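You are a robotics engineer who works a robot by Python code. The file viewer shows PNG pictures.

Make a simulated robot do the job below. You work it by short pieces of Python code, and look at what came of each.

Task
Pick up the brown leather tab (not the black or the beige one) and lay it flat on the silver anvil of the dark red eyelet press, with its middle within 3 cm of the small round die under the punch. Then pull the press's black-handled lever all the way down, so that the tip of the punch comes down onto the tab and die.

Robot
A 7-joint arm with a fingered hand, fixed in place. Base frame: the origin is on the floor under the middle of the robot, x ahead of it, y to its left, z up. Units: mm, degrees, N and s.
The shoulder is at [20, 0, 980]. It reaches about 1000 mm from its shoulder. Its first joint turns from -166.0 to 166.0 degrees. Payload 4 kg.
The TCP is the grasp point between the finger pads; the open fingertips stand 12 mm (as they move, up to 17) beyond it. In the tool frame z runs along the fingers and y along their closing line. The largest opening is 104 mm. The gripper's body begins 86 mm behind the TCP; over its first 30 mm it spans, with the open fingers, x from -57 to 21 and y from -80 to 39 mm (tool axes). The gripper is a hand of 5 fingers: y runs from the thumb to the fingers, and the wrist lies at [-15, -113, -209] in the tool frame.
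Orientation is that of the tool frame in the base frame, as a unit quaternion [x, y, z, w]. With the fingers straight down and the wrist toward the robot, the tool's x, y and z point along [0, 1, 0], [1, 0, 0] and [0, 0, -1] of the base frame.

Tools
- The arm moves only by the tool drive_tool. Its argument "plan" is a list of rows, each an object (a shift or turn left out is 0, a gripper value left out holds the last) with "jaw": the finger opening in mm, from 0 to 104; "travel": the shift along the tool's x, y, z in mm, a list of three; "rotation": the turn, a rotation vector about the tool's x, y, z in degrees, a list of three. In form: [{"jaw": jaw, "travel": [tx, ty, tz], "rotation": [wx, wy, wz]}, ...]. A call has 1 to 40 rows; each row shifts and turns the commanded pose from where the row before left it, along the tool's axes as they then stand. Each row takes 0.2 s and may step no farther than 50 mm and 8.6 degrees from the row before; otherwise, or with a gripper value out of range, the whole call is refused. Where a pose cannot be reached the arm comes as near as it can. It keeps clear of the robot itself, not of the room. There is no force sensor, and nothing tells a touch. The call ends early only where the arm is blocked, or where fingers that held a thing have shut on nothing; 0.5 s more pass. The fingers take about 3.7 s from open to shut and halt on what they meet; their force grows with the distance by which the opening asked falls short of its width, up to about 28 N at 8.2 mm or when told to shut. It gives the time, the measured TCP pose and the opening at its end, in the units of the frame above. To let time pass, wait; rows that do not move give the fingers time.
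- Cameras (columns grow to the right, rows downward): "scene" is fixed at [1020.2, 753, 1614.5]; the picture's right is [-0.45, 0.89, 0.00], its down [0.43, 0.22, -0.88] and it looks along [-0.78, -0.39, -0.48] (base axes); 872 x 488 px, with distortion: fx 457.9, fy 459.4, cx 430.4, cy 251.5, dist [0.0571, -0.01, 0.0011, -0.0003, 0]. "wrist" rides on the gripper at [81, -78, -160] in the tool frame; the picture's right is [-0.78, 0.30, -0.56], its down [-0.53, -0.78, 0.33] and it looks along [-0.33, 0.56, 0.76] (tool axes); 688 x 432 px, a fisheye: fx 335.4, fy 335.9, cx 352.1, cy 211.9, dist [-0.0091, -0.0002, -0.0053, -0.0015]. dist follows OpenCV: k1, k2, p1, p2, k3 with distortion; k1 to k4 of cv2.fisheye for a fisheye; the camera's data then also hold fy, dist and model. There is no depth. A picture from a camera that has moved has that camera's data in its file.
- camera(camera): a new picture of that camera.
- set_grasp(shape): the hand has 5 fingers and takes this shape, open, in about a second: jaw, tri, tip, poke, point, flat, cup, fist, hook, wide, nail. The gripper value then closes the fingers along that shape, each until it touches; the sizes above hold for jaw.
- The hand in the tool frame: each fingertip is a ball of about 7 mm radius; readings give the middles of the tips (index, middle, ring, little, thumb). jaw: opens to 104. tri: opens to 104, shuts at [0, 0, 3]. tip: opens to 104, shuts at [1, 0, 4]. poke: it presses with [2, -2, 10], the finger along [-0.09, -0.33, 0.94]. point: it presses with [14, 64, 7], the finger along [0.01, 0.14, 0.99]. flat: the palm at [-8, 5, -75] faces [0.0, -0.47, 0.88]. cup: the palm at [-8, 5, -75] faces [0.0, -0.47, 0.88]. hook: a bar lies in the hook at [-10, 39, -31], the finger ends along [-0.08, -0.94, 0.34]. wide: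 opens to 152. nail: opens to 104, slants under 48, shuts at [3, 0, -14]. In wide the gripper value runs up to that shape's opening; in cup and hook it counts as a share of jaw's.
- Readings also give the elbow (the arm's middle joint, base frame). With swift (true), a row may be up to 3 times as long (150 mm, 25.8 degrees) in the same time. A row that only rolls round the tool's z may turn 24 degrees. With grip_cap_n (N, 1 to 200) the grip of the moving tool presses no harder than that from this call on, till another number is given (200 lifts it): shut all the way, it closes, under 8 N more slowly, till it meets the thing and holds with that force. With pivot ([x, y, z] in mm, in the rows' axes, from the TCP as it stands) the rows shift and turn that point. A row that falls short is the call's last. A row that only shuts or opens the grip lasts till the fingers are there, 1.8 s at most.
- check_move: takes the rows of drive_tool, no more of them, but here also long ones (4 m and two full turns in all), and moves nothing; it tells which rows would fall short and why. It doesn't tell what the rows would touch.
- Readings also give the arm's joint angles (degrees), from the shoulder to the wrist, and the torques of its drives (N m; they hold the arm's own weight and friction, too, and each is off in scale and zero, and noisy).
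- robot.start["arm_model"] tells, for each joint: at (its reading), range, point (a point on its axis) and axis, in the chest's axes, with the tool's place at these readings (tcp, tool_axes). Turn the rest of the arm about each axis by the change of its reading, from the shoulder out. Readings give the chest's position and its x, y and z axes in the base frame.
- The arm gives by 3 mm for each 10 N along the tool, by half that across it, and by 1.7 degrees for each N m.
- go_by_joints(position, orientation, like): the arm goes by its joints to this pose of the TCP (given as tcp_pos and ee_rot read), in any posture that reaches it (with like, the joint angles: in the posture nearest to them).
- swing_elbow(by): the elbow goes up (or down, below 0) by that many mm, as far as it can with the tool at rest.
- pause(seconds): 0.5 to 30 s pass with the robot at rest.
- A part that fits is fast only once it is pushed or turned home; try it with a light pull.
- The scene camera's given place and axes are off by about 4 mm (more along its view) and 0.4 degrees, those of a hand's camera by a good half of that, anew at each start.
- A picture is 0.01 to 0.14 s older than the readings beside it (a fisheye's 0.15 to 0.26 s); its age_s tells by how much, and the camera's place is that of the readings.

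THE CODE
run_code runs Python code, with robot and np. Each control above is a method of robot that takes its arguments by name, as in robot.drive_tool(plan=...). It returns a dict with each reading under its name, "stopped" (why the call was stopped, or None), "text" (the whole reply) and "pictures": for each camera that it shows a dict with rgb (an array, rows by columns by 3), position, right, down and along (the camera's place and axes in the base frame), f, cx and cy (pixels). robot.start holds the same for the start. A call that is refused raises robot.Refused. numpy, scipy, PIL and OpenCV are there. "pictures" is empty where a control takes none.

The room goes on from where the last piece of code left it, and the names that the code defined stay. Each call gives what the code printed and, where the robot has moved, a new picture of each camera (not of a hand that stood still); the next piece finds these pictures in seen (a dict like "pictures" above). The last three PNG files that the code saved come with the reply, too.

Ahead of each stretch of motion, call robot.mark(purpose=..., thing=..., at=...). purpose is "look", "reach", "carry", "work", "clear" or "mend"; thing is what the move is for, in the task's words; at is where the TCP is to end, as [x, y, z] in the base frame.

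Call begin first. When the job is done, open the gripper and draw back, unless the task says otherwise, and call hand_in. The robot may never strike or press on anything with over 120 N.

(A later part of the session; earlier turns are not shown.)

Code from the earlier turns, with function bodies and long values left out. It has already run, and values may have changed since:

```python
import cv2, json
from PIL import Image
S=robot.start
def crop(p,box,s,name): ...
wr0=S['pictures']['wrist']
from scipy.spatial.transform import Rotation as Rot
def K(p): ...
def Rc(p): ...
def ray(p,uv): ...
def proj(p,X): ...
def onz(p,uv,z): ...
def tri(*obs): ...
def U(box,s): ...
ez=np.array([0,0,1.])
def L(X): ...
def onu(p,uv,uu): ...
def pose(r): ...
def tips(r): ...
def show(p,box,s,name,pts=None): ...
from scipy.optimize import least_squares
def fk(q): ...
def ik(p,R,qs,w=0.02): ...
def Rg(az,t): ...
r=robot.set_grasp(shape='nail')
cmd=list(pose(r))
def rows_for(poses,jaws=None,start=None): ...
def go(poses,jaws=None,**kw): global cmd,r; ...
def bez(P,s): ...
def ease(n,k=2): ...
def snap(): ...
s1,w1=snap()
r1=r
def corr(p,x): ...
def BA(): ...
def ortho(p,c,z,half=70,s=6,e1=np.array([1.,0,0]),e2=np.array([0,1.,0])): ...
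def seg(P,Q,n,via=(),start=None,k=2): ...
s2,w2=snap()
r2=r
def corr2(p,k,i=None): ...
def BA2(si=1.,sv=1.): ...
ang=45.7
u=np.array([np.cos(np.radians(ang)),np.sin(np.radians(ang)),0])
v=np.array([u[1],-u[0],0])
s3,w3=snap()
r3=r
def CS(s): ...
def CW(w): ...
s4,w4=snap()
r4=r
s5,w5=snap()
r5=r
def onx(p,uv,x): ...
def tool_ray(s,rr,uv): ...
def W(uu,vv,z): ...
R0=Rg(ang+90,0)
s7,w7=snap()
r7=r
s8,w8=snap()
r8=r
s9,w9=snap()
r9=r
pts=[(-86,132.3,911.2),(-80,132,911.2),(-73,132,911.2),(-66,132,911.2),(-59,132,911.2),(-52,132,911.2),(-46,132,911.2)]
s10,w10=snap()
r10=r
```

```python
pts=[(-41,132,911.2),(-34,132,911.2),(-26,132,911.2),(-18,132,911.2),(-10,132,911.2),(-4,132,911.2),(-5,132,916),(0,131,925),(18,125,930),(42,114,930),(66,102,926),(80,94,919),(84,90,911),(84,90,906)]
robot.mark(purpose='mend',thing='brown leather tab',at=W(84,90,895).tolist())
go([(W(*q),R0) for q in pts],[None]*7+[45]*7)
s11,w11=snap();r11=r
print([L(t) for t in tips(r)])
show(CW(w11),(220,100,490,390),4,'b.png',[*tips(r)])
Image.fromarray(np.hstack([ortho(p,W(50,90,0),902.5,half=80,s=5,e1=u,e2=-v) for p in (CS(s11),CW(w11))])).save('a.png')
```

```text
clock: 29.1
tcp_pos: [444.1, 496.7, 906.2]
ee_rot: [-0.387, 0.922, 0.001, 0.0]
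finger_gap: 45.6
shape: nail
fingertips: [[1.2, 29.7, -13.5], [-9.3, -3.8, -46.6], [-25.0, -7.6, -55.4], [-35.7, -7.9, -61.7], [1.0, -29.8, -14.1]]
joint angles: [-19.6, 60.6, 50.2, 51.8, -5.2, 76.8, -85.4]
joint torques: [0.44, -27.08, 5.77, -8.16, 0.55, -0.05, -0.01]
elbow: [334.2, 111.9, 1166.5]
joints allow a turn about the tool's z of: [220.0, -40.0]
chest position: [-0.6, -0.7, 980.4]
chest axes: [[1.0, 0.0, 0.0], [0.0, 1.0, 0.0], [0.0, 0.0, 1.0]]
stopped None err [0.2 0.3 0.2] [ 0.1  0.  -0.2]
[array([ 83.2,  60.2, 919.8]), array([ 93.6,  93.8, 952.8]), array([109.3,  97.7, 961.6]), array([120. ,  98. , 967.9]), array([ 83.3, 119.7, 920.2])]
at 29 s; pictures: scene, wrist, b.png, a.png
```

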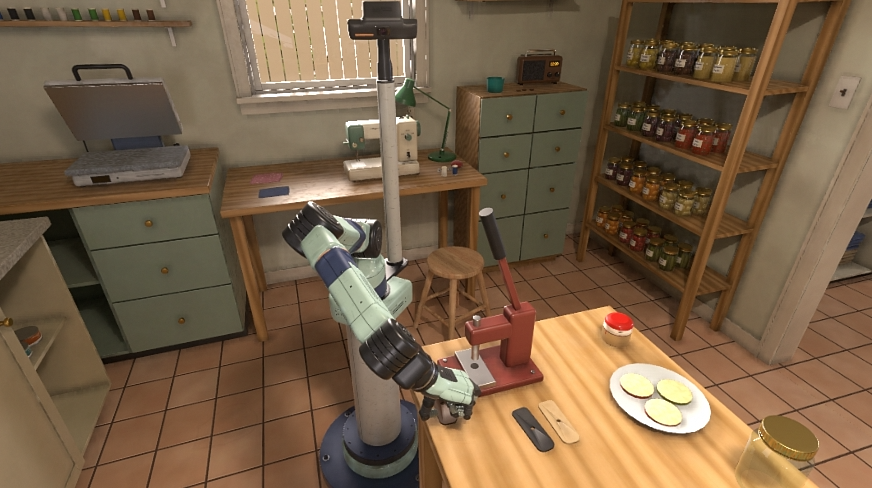

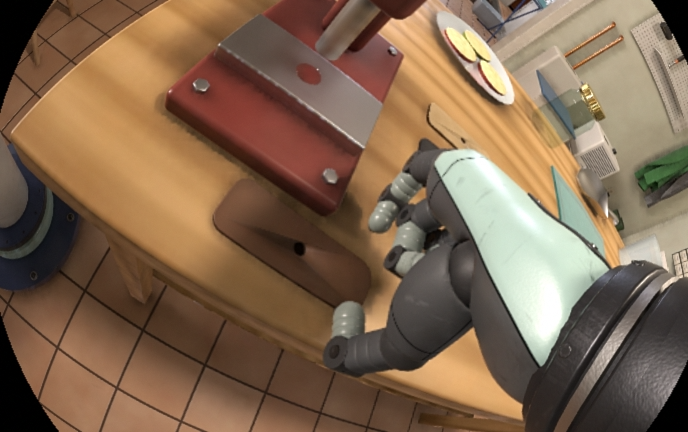

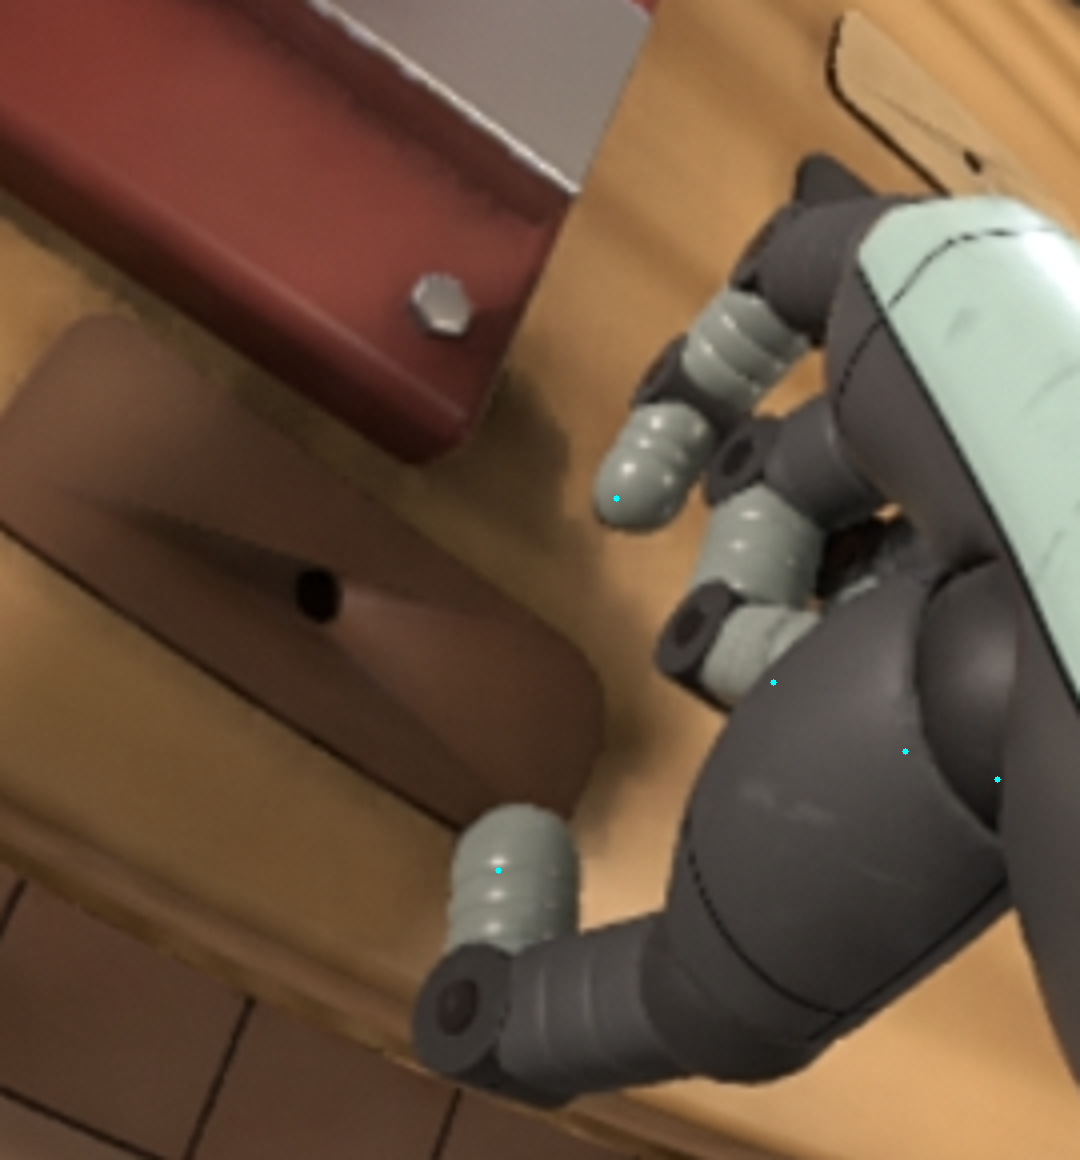

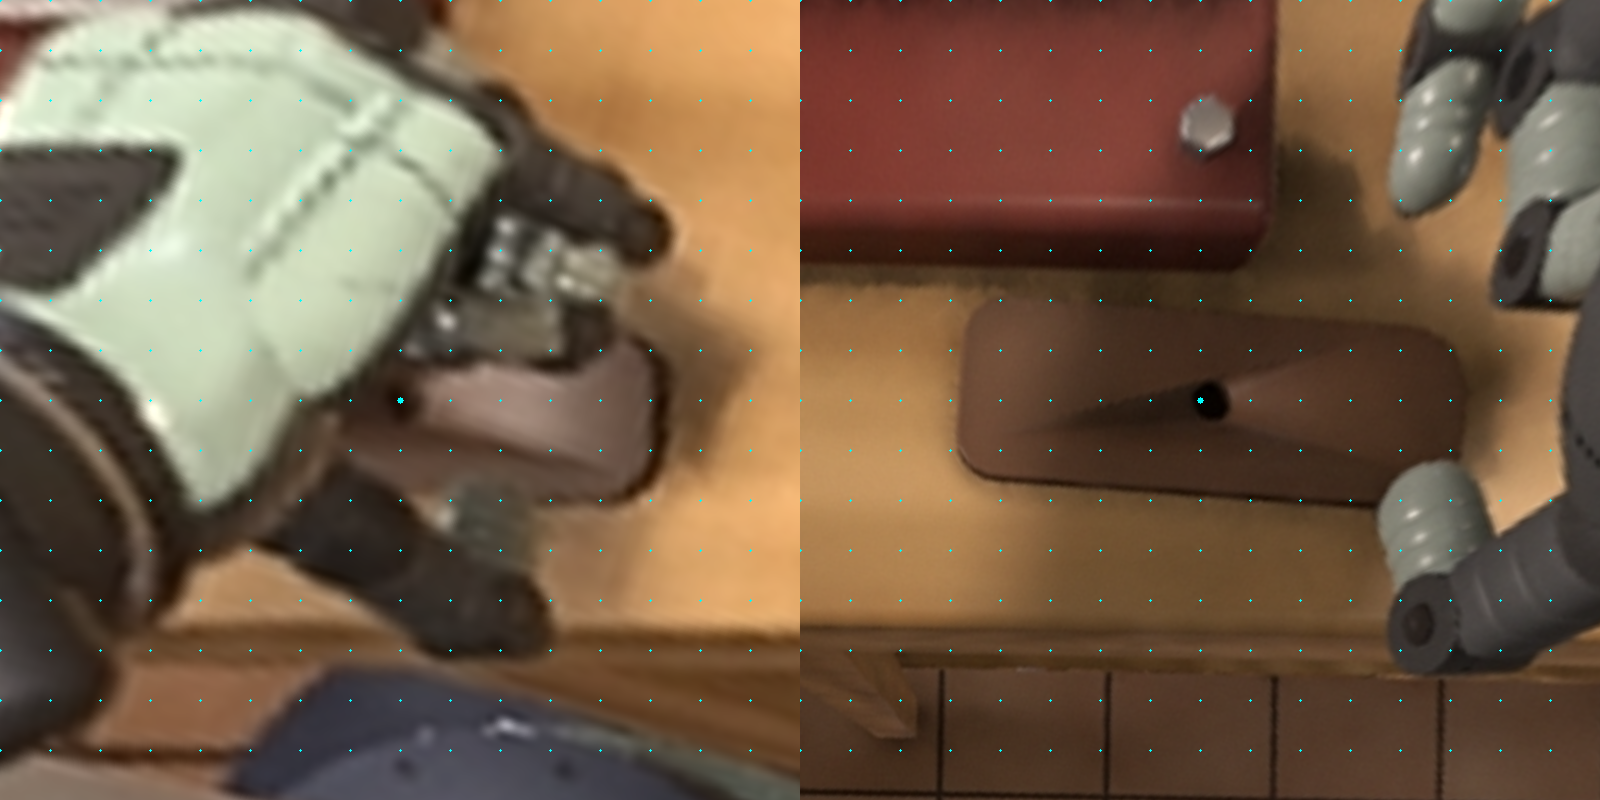

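```python
R1=Rg(ang+90-4,0)
go([(W(82.3,92.3,900),R1),(W(82,92.4,895.5),R1),(W(82,92.4,893),R1)])
s12,w12=snap();r12=r
print([L(t) for t in tips(r)])
show(CW(w12),(270,170,440,380),5,'b.png',[*tips(r)])
```

```text
clock: 30.0
tcp_pos: [445.0, 493.4, 893.7]
ee_rot: [-0.354, 0.935, 0.0, 0.001]
finger_gap: 45.6
shape: nail
fingertips: [[1.2, 29.7, -13.5], [-9.3, -3.8, -46.6], [-25.0, -7.6, -55.4], [-35.7, -7.9, -61.7], [1.0, -29.8, -14.1]]
joint angles: [-18.0, 59.8, 49.7, 55.8, -4.5, 71.9, -83.2]
joint torques: [0.57, -26.54, 5.94, -8.55, 0.56, -0.03, -0.02]
elbow: [334.8, 99.2, 1170.5]
joints allow a turn about the tool's z of: [220.0, -40.0]
chest position: [-0.6, -0.7, 980.4]
chest axes: [[1.0, 0.0, 0.0], [0.0, 1.0, 0.0], [0.0, 0.0, 1.0]]
stopped None err [0.8 0.1 0.7] [ 0.  -0.1 -0.2]
[array([ 83.6,  63.2, 907.2]), array([ 91.5,  97.3, 940.3]), array([106.9, 102.2, 949.2]), array([117.5, 103.3, 955.5]), array([ 79.4, 122.5, 907.8])]
at 30 s; pictures: scene, wrist, b.png
```

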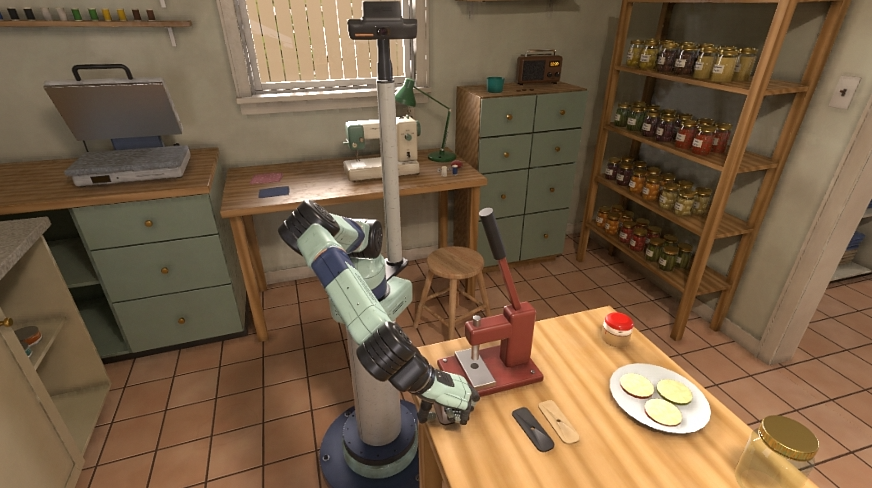

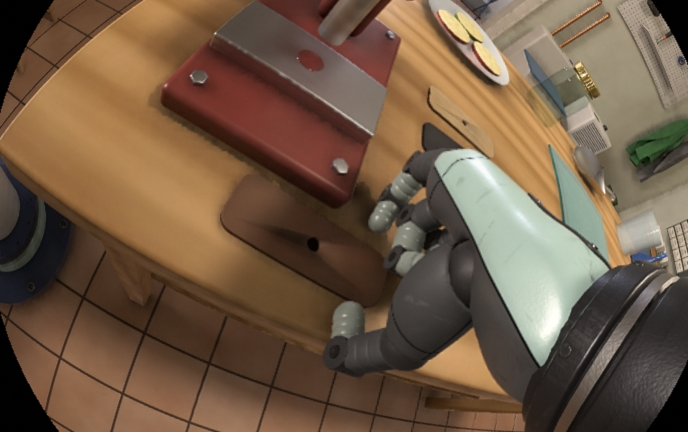

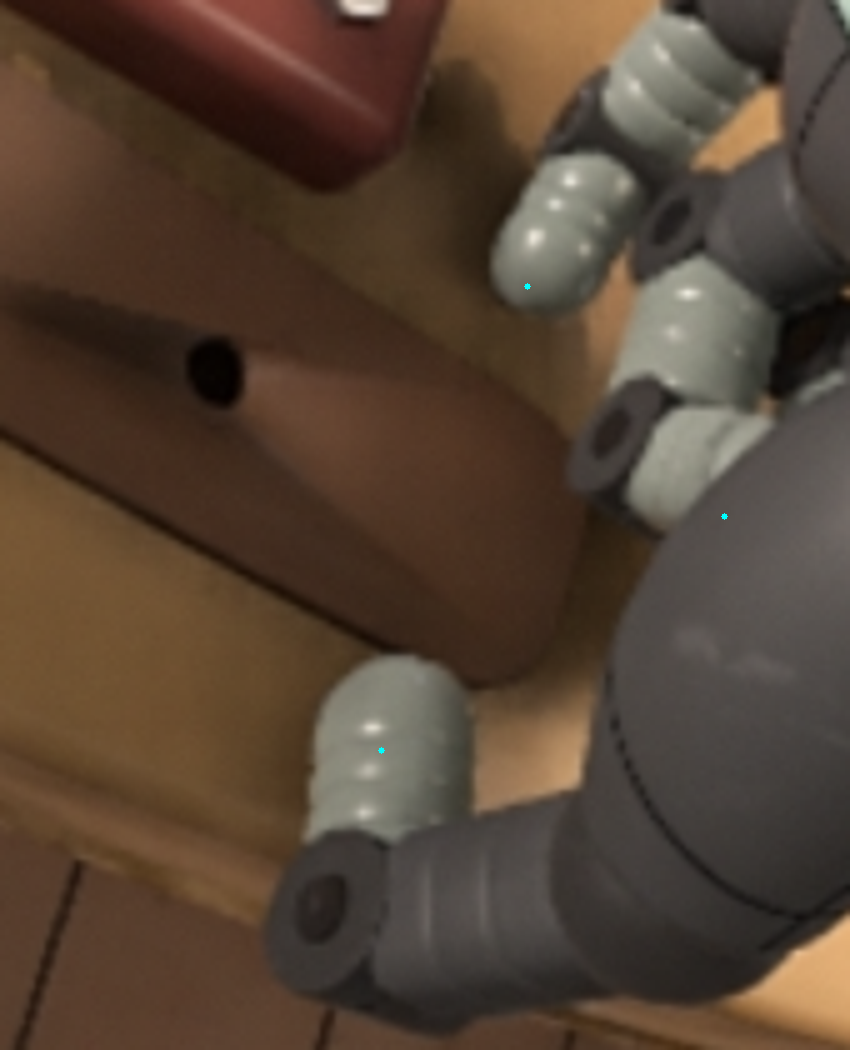

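```python
go([(W(81.5,92.2,890.5),R1)])
s12,w12=snap();r12=r
print([L(t) for t in tips(r)])
show(CW(w12),(270,170,440,380),5,'b.png',[*tips(r)])
```

```text
clock: 30.5
tcp_pos: [443.5, 493.5, 893.3]
ee_rot: [-0.354, 0.935, 0.0, 0.001]
finger_gap: 45.6
shape: nail
fingertips: [[1.2, 29.7, -13.5], [-9.3, -3.8, -46.6], [-25.0, -7.6, -55.4], [-35.7, -7.9, -61.7], [1.0, -29.8, -14.1]]
joint angles: [-18.0, 59.7, 49.7, 56.0, -4.6, 71.6, -83.2]
joint torques: [-0.42, -24.81, 5.21, -6.27, 0.41, 0.01, 0.01]
elbow: [331.6, 98.0, 1170.0]
joints allow a turn about the tool's z of: [220.0, -50.0]
chest position: [-0.6, -0.8, 980.4]
chest axes: [[1.0, 0.0, 0.0], [0.0, 1.0, 0.0001], [0.0, -0.0001, 1.0]]
stopped None err [-0.2  0.4  2.8] [ 0.  -0.1 -0.2]
[array([ 82.6,  62. , 906.8]), array([ 90.6,  96.2, 939.9]), array([105.9, 101.1, 948.8]), array([116.6, 102.2, 955.1]), array([ 78.4, 121.4, 907.4])]
at 31 s; pictures: scene, wrist, b.png
```

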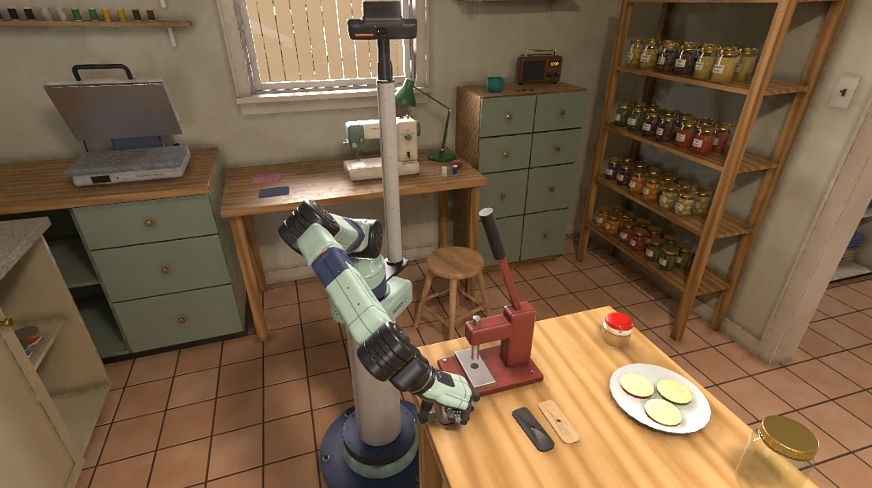

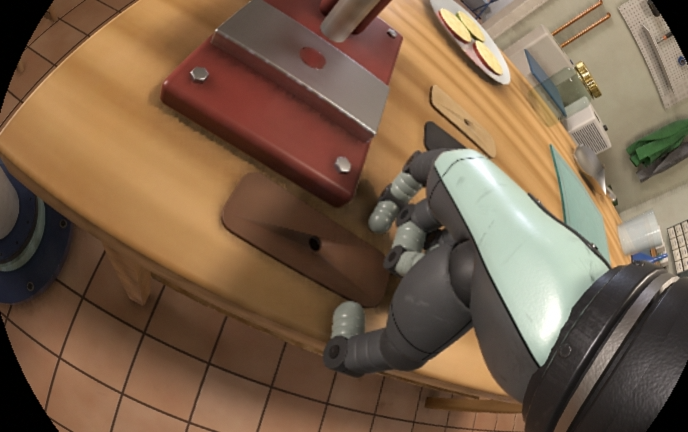

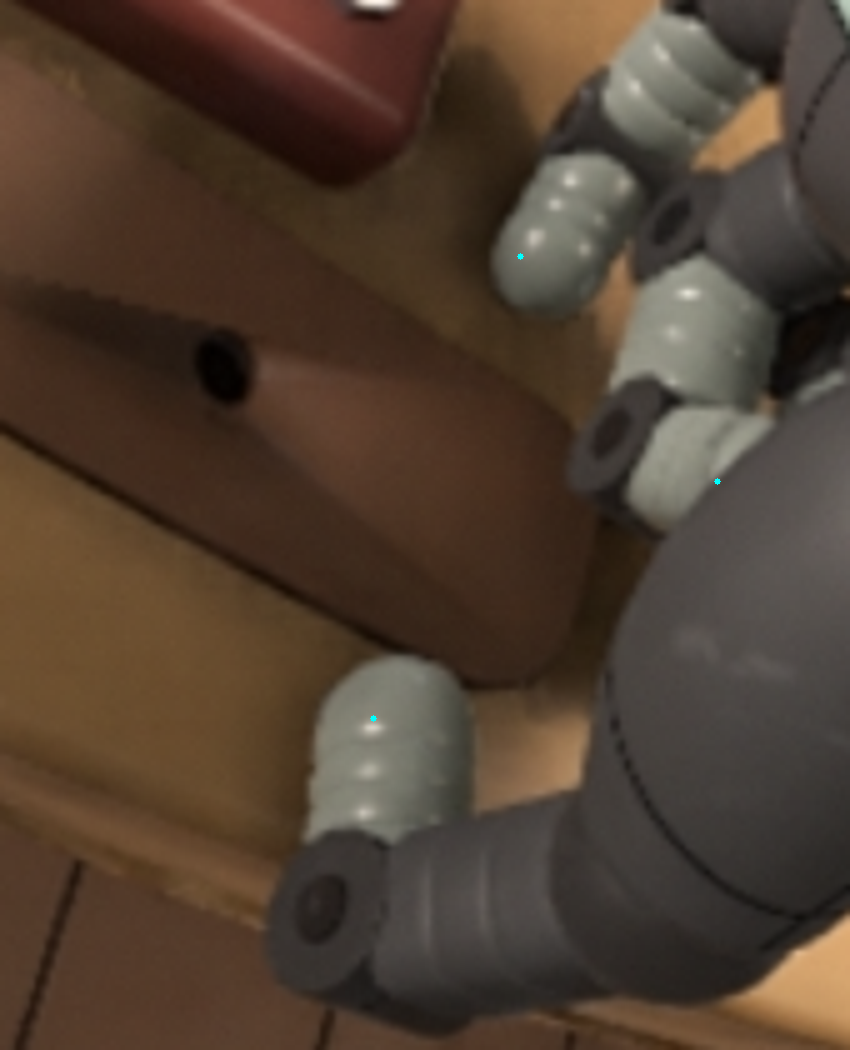

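```python
go([(cmd[0],R1)],[0],grip_cap_n=5)
s13,w13=snap();r13=r
print([L(t) for t in tips(r)])
show(CW(w13),(200,150,440,380),5,'b.png',[*tips(r)])
show(CS(s13),(405,370,495,440),12,'a.png')
```

```text
clock: 32.1
tcp_pos: [443.7, 494.0, 893.5]
ee_rot: [-0.355, 0.935, 0.0, 0.001]
finger_gap: 31.1
shape: nail
fingertips: [[2.4, 21.6, -13.9], [-8.3, -3.6, -53.3], [-25.5, -7.5, -60.8], [-35.6, -8.7, -67.0], [2.0, -25.2, -14.9]]
joint angles: [-17.9, 59.7, 49.7, 56.1, -4.5, 71.7, -83.3]
joint torques: [-0.07, -24.31, 4.82, -7.51, 0.19, -0.1, -0.04]
elbow: [331.6, 98.0, 1170.0]
joints allow a turn about the tool's z of: [220.0, -50.0]
chest position: [-0.7, -0.8, 980.4]
chest axes: [[1.0, 0.0, 0.0001], [0.0, 1.0, 0.0001], [-0.0001, -0.0001, 1.0]]
stopped None err [-0.   0.9  3. ] [ 0.  -0.1 -0.1]
[array([ 81.3,  69.8, 907.4]), array([ 90.1,  95.7, 946.8]), array([106.9, 100.8, 954.4]), array([116.9, 102.7, 960.6]), array([ 78.3, 116.5, 908.4])]
at 32 s; pictures: scene, wrist, b.png, a.png
```

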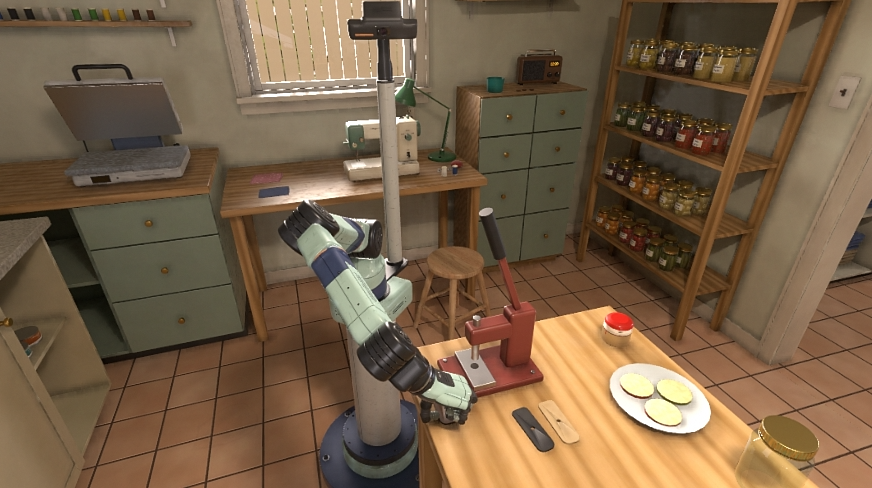

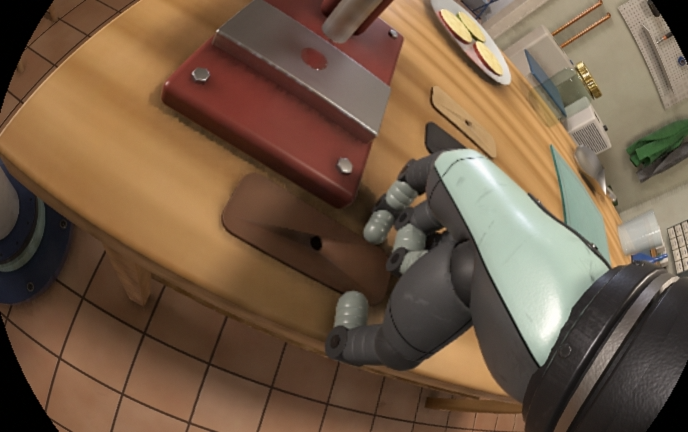

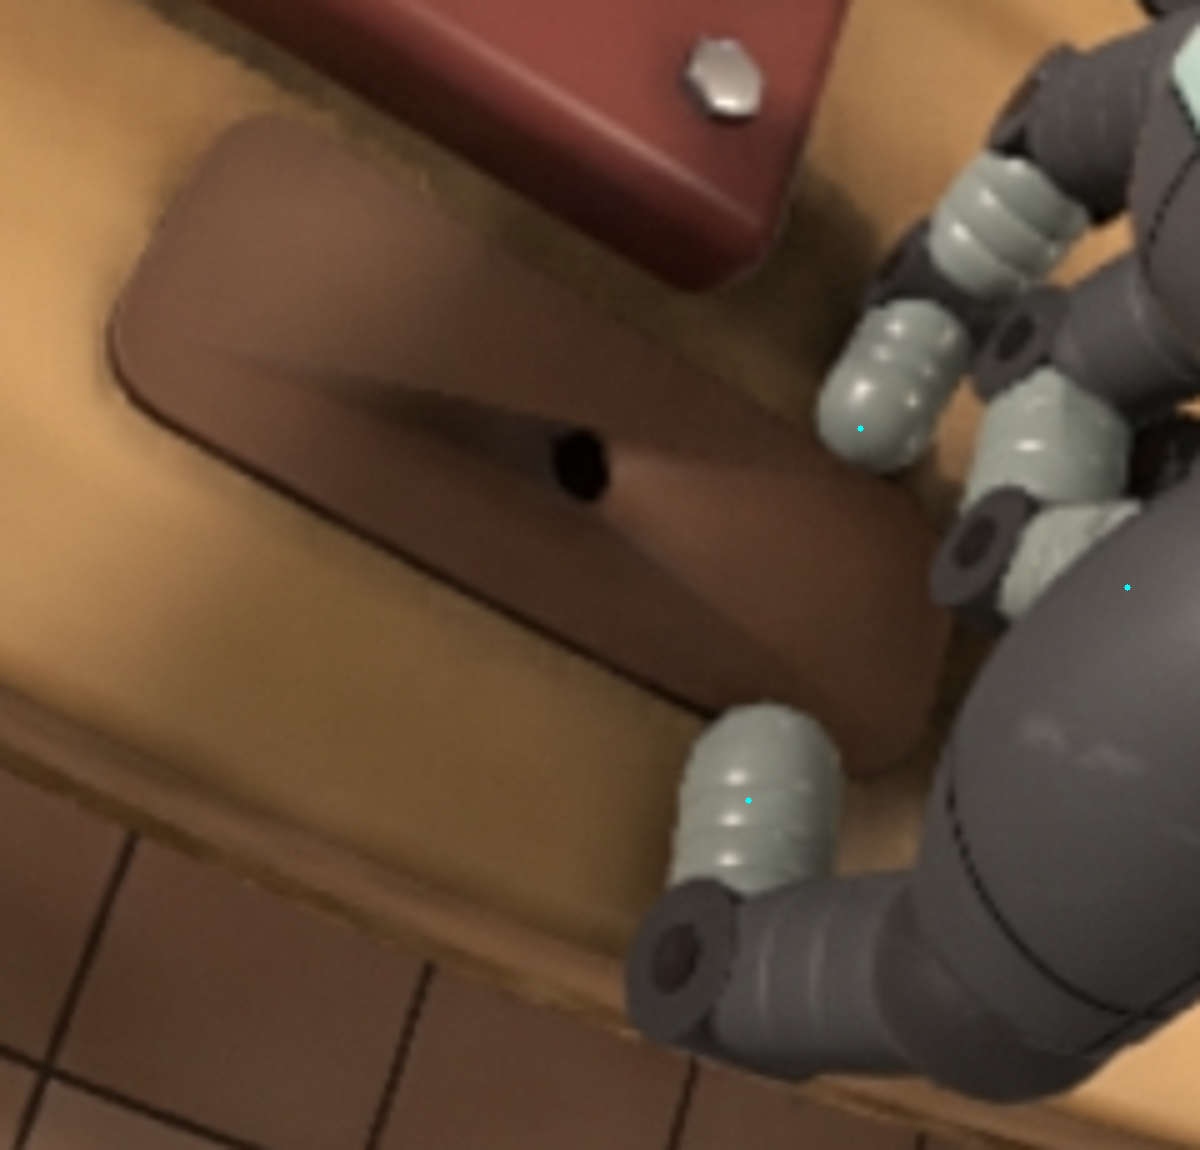

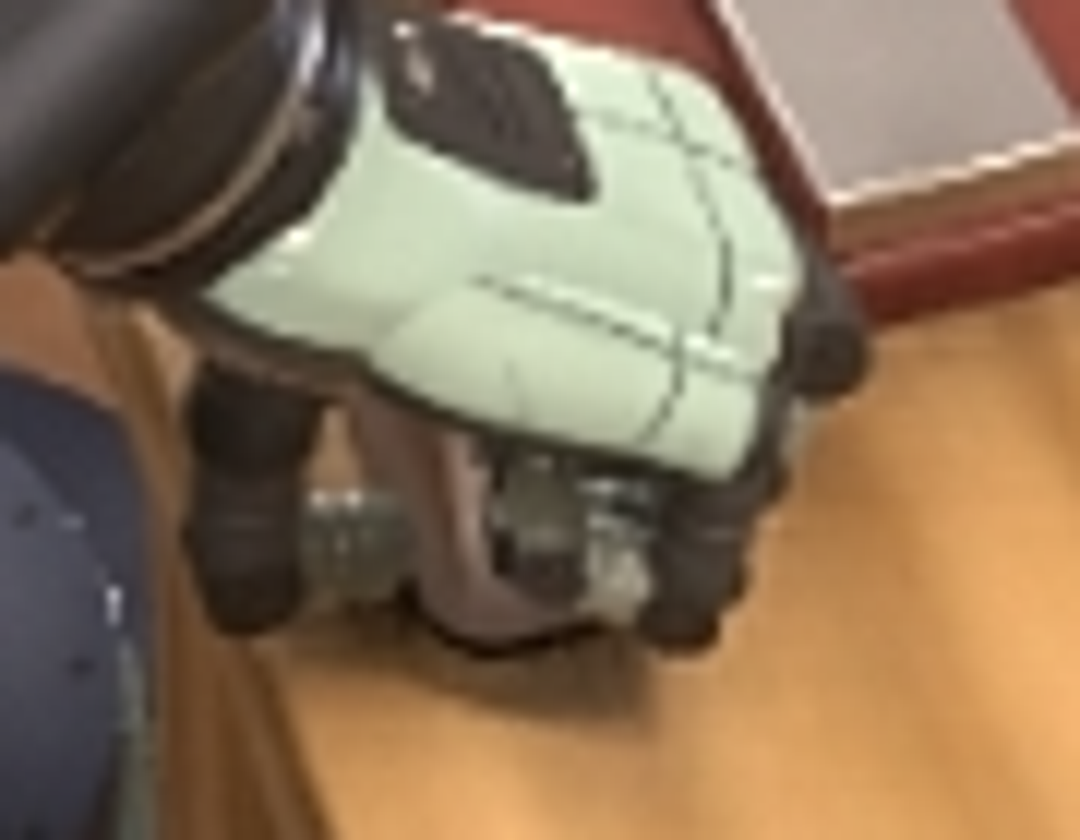

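```python
robot.mark(purpose='carry',thing='brown leather tab',at=W(47,-1,923).tolist())
P=cmd[0].copy()
go([(P+[0,0,h],R1) for h in (8,16,24,33,42)])
s14,w14=snap();r14=r
print([L(t) for t in tips(r)])
show(CW(w14),(200,150,440,380),5,'b.png',[*tips(r)])
show(CS(s14),(405,350,495,440),12,'a.png')
```

```text
clock: 33.6
tcp_pos: [443.7, 493.0, 933.2]
ee_rot: [-0.355, 0.935, 0.0, 0.001]
finger_gap: 29.9
shape: nail
fingertips: [[2.4, 21.6, -13.9], [-9.2, -2.4, -57.0], [-25.4, -5.7, -63.8], [-36.4, -5.7, -69.5], [2.3, -24.1, -13.7]]
joint angles: [-18.6, 57.5, 50.2, 53.3, -3.8, 75.7, -81.7]
joint torques: [-0.33, -26.91, 5.81, -9.55, 0.63, 0.06, 0.02]
elbow: [322.0, 101.5, 1183.9]
joints allow a turn about the tool's z of: [210.0, -40.0]
chest position: [-0.6, -0.7, 980.4]
chest axes: [[1.0, 0.0, 0.0], [0.0, 1.0, 0.0], [0.0, 0.0, 1.0]]
stopped None err [-0.  -0.1  0.7] [ 0.  -0.1 -0.1]
[array([ 80.6,  70.5, 947.1]), array([ 90.3,  95.2, 990.2]), array([106.3,  99.7, 997.1]), array([ 117.2,  100.5, 1002.8]), array([ 77.4, 116.1, 946.9])]
at 34 s; pictures: scene, wrist, b.png, a.png
```

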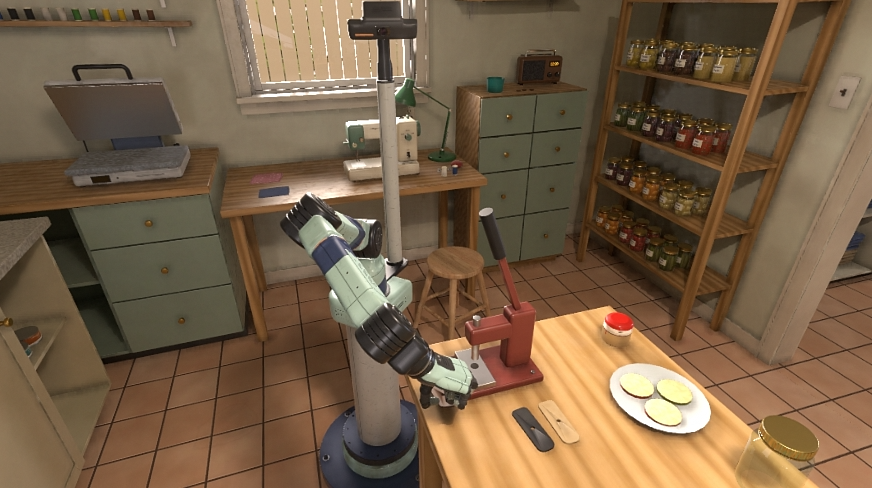

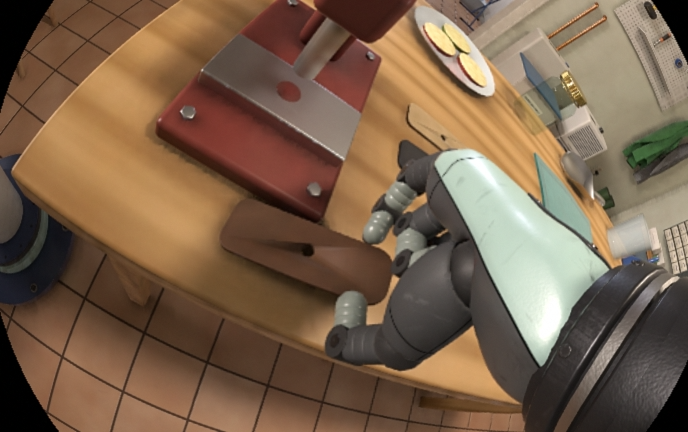

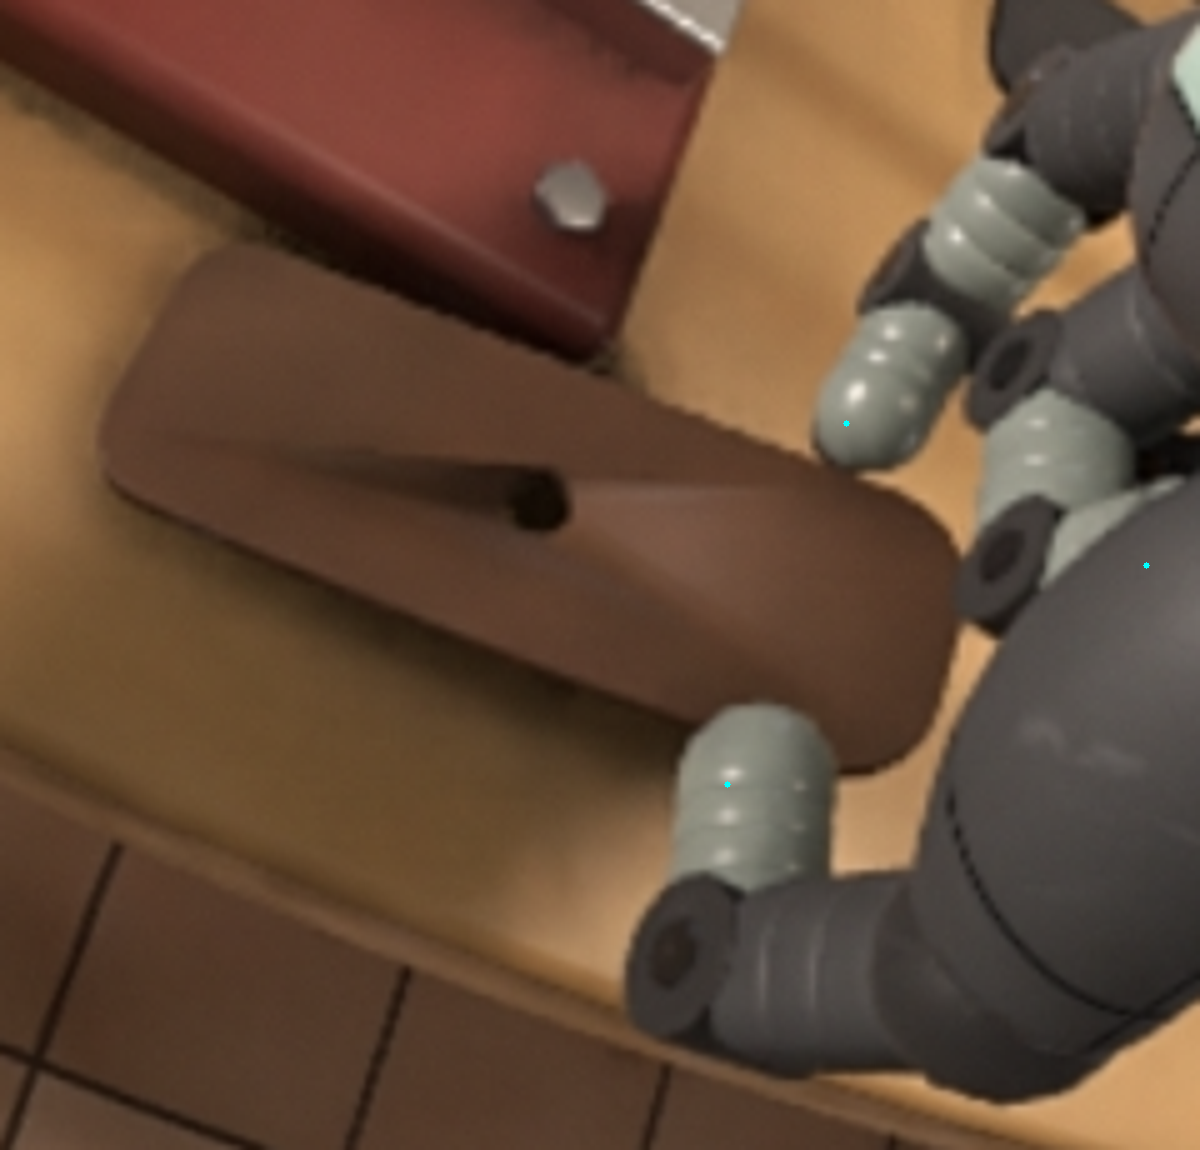

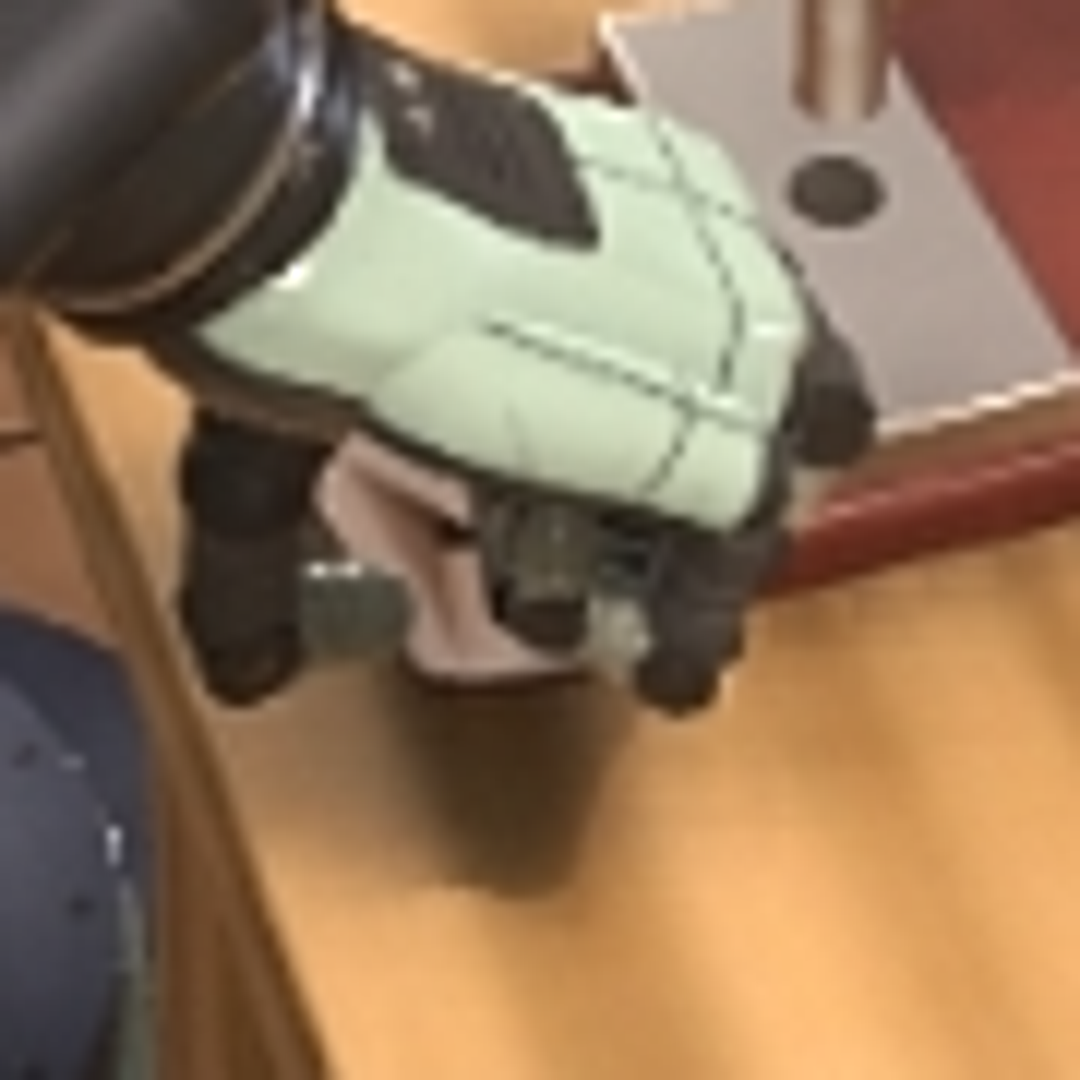

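```python
w15=robot.camera(camera='wrist')['pictures']['wrist']
ims=[x for x in (r14['pictures'].get('wrist'),w14,seen['wrist'],w15) if x]
Image.fromarray(np.vstack([np.hstack([cv2.resize(x['rgb'][180:320,210:400],None,fx=4,fy=4,interpolation=cv2.INTER_CUBIC) for x in g]) for g in (ims[:2],ims[-2:])])).save('a.png')
print(len(ims))
```

```text
3
at 34 s; pictures: a.png
```

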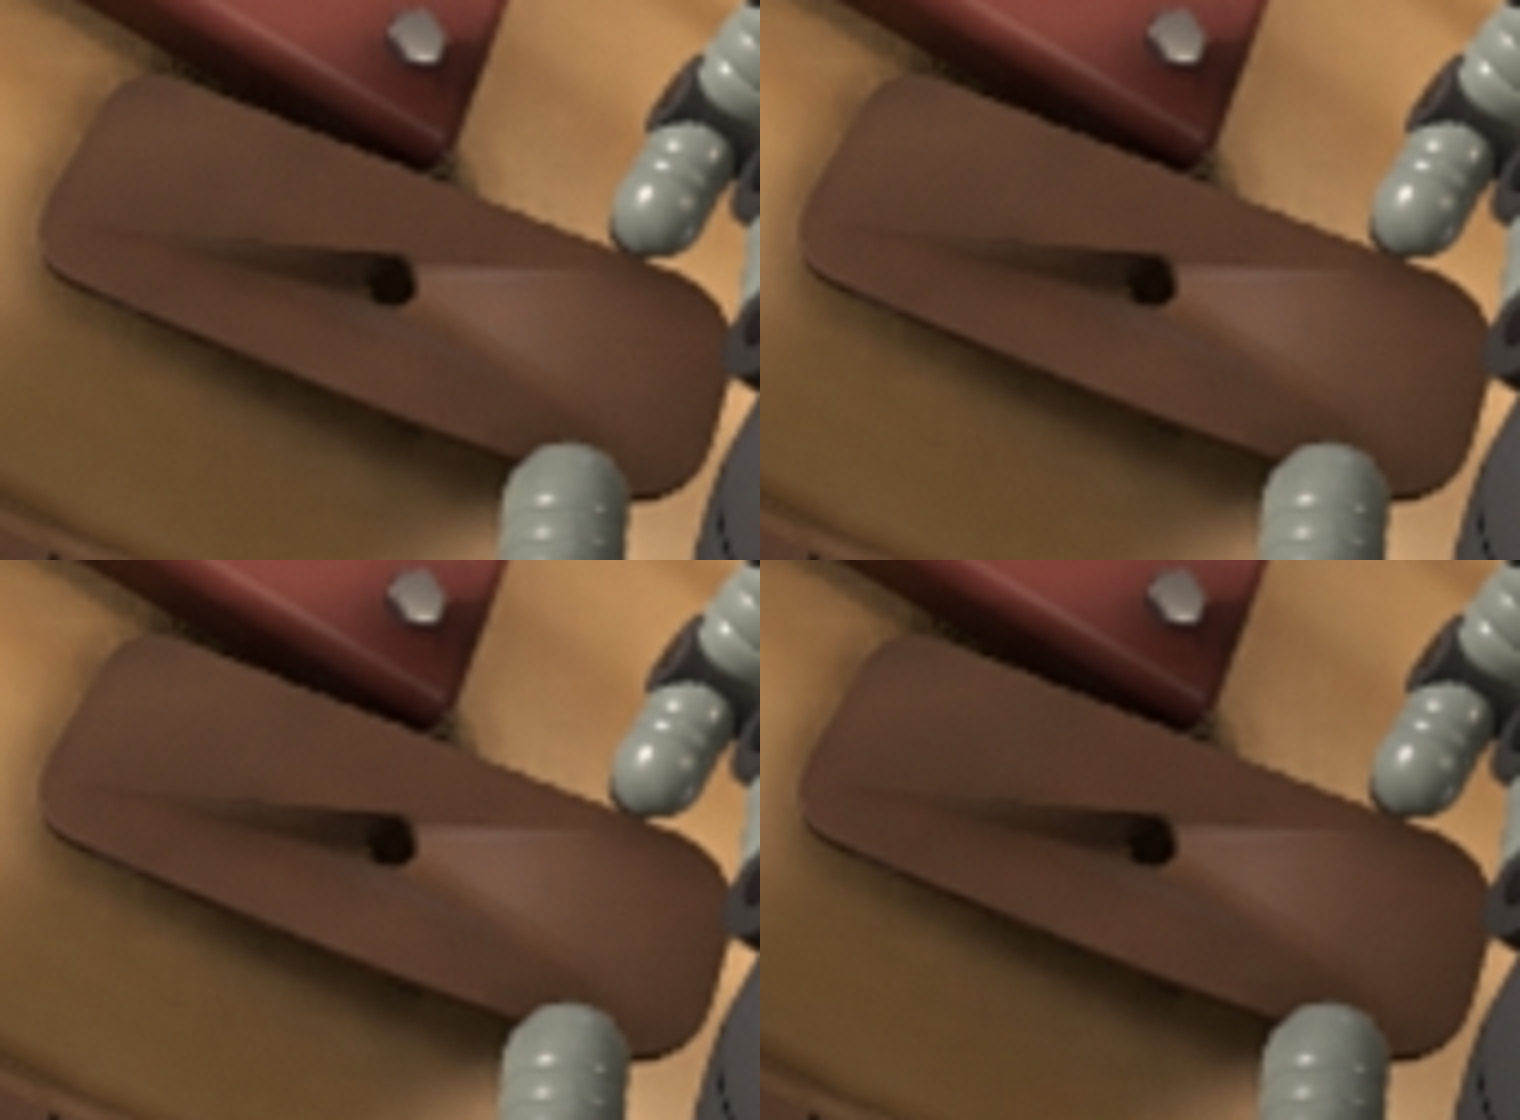

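```python
pairs=[(wr0,S),(w1,r1),(w2,r2),(w3,r3),(w4,r4),(w5,r5),(w7,r7),(w8,r8),(w9,r9),(w10,r10),(w11,r11),(w12,r12),(w13,r13),(w14,r14)]
MP=np.mean([pose(rr)[1].T@(w['position']-pose(rr)[0]) for w,rr in pairs],0)
MR=Rot.from_matrix([pose(rr)[1].T@Rc(w) for w,rr in pairs]).mean().as_matrix()
def WC(w,rr):
    w=dict(w);p,R=pose(rr);w['position']=p+R@MP;w['right'],w['down'],w['along']=(R@MR).T;return CW(w)
e=U((200,150),5)
def sdf(x,y,rad=9):
    qx=np.abs(x)-50+rad;qy=np.abs(y)-17.5+rad
    return np.hypot(np.maximum(qx,0),np.maximum(qy,0))+np.minimum(np.maximum(qx,qy),0)-rad
B=np.c_[u,-v,ez]
def fit_tab(cam,pts,hole,c0,pinch=None):
    rs=[ray(cam,q) for q in pts+[hole]]
    def f(x):
        R=B@Rot.from_euler('ZYX',x[3:],degrees=True).as_matrix();C=W(*x[:3]);Q=[]
        for o,d in rs:
            o=R.T@(o-C);d=R.T@d;Q.append(o-d*o[2]/d[2])
        Q=np.array(Q);ex=[] if pinch is None else [((R.T@(pinch-C))[2]-5.3)/1.]
        return np.r_[sdf(Q[:-1,0],Q[:-1,1])/.3,Q[-1,:2]/.3,ex]
    s=least_squares(f,c0);R=B@Rot.from_euler('ZYX',s.x[3:],degrees=True).as_matrix()
    print(s.x,'cost',round(s.cost,1),'ends',L(W(*s.x[:3])-50*R[:,0]),L(W(*s.x[:3])+50*R[:,0]));return s.x
fit_tab(WC(w13,r13),[e(*q) for q in [(200,437),(400,545),(690,700),(360,163),(560,283),(780,417),(180,190),(135,280),(940,680)]],e(581,465),[52,90,902,-4,0,0],tips(r13)[[0,4]].mean(0))
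fit_tab(WC(w14,r14),[e(*q) for q in [(180,515),(400,610),(680,720),(320,265),(560,360),(780,452),(170,300),(122,385),(950,665),(937,712)]],e(538,497),[52,90,932,-4,-15,0],tips(r14)[[0,4]].mean(0))
print(L(pose(r14)[0]))
```

```text
[ 53.2  88.9 903.5  -3.   -2.1   2.9] cost 3.6 ends [  3.3  86.3 901.7] [103.1  91.4 905.3]
[ 54.   89.9 930.2  -5.1 -23.7   3.5] cost 5.3 ends [  8.4  85.9 910.1] [ 99.6  94.  950.3]
[ 81.4  92.2 933.2]
at 34 s; pictures: none, as the robot has not moved
```

```python
PIN=np.array([2.3,-1.2,-14]);R2=Rg(ang+90+.5,-21)
def PP(uu,vv,z,R): return W(uu,vv,z)-R@PIN
robot.mark(purpose='carry',thing='brown leather tab',at=PP(28,0,937,R2).tolist())
path=seg(PP(50,50,951,R2),R2,4,via=[PP(68,82,954,R2)],k=1)
ck=robot.check_move(plan=rows_for(path));print(ck['text'])
assert 'every row is in reach' in ck['text']
go(path)
s15,w15=snap();r15=r
print([L(t) for t in tips(r)])
show(WC(w15,r),(200,150,440,380),5,'b.png',[*tips(r)])
show(CS(s15),(420,320,520,420),10,'a.png')
```

```text
every row is in reach
fingertips at the last pose, as now bent (base frame): [[375.0, 517.0, 951.0], [411.0, 518.0, 988.0], [425.0, 529.0, 988.0], [434.0, 538.0, 989.0], [409.0, 484.0, 951.0]]
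clock: 34.8
tcp_pos: [388.9, 500.0, 937.9]
ee_rot: [-0.385, 0.905, -0.07, -0.168]
finger_gap: 29.7
shape: nail
fingertips: [[2.4, 21.6, -13.9], [-9.2, -2.4, -57.0], [-25.4, -5.7, -63.8], [-36.4, -5.7, -69.5], [2.3, -24.1, -13.7]]
joint angles: [-29.4, 65.1, 47.9, 37.0, -1.7, 98.9, -70.3]
joint torques: [-0.17, -28.65, 4.8, -9.08, 0.72, 0.29, 0.03]
elbow: [321.6, 168.6, 1139.4]
joints allow a turn about the tool's z of: [180.0, -10.0]
chest position: [-0.6, -0.7, 980.4]
chest axes: [[1.0, 0.0, 0.0], [0.0, 1.0, 0.0], [0.0, 0.0, 1.0]]
stopped None err [0.2 1.3 0.8] [ 0.1  0.1 -0.1]
[array([ 50.8,  26.5, 951.8]), array([ 77.2,  50.5, 987.8]), array([ 94.8,  53.7, 988.4]), array([107.1,  53.6, 989.8]), array([ 51.1,  72.2, 951.5])]
at 35 s; pictures: scene, wrist, b.png, a.png
```

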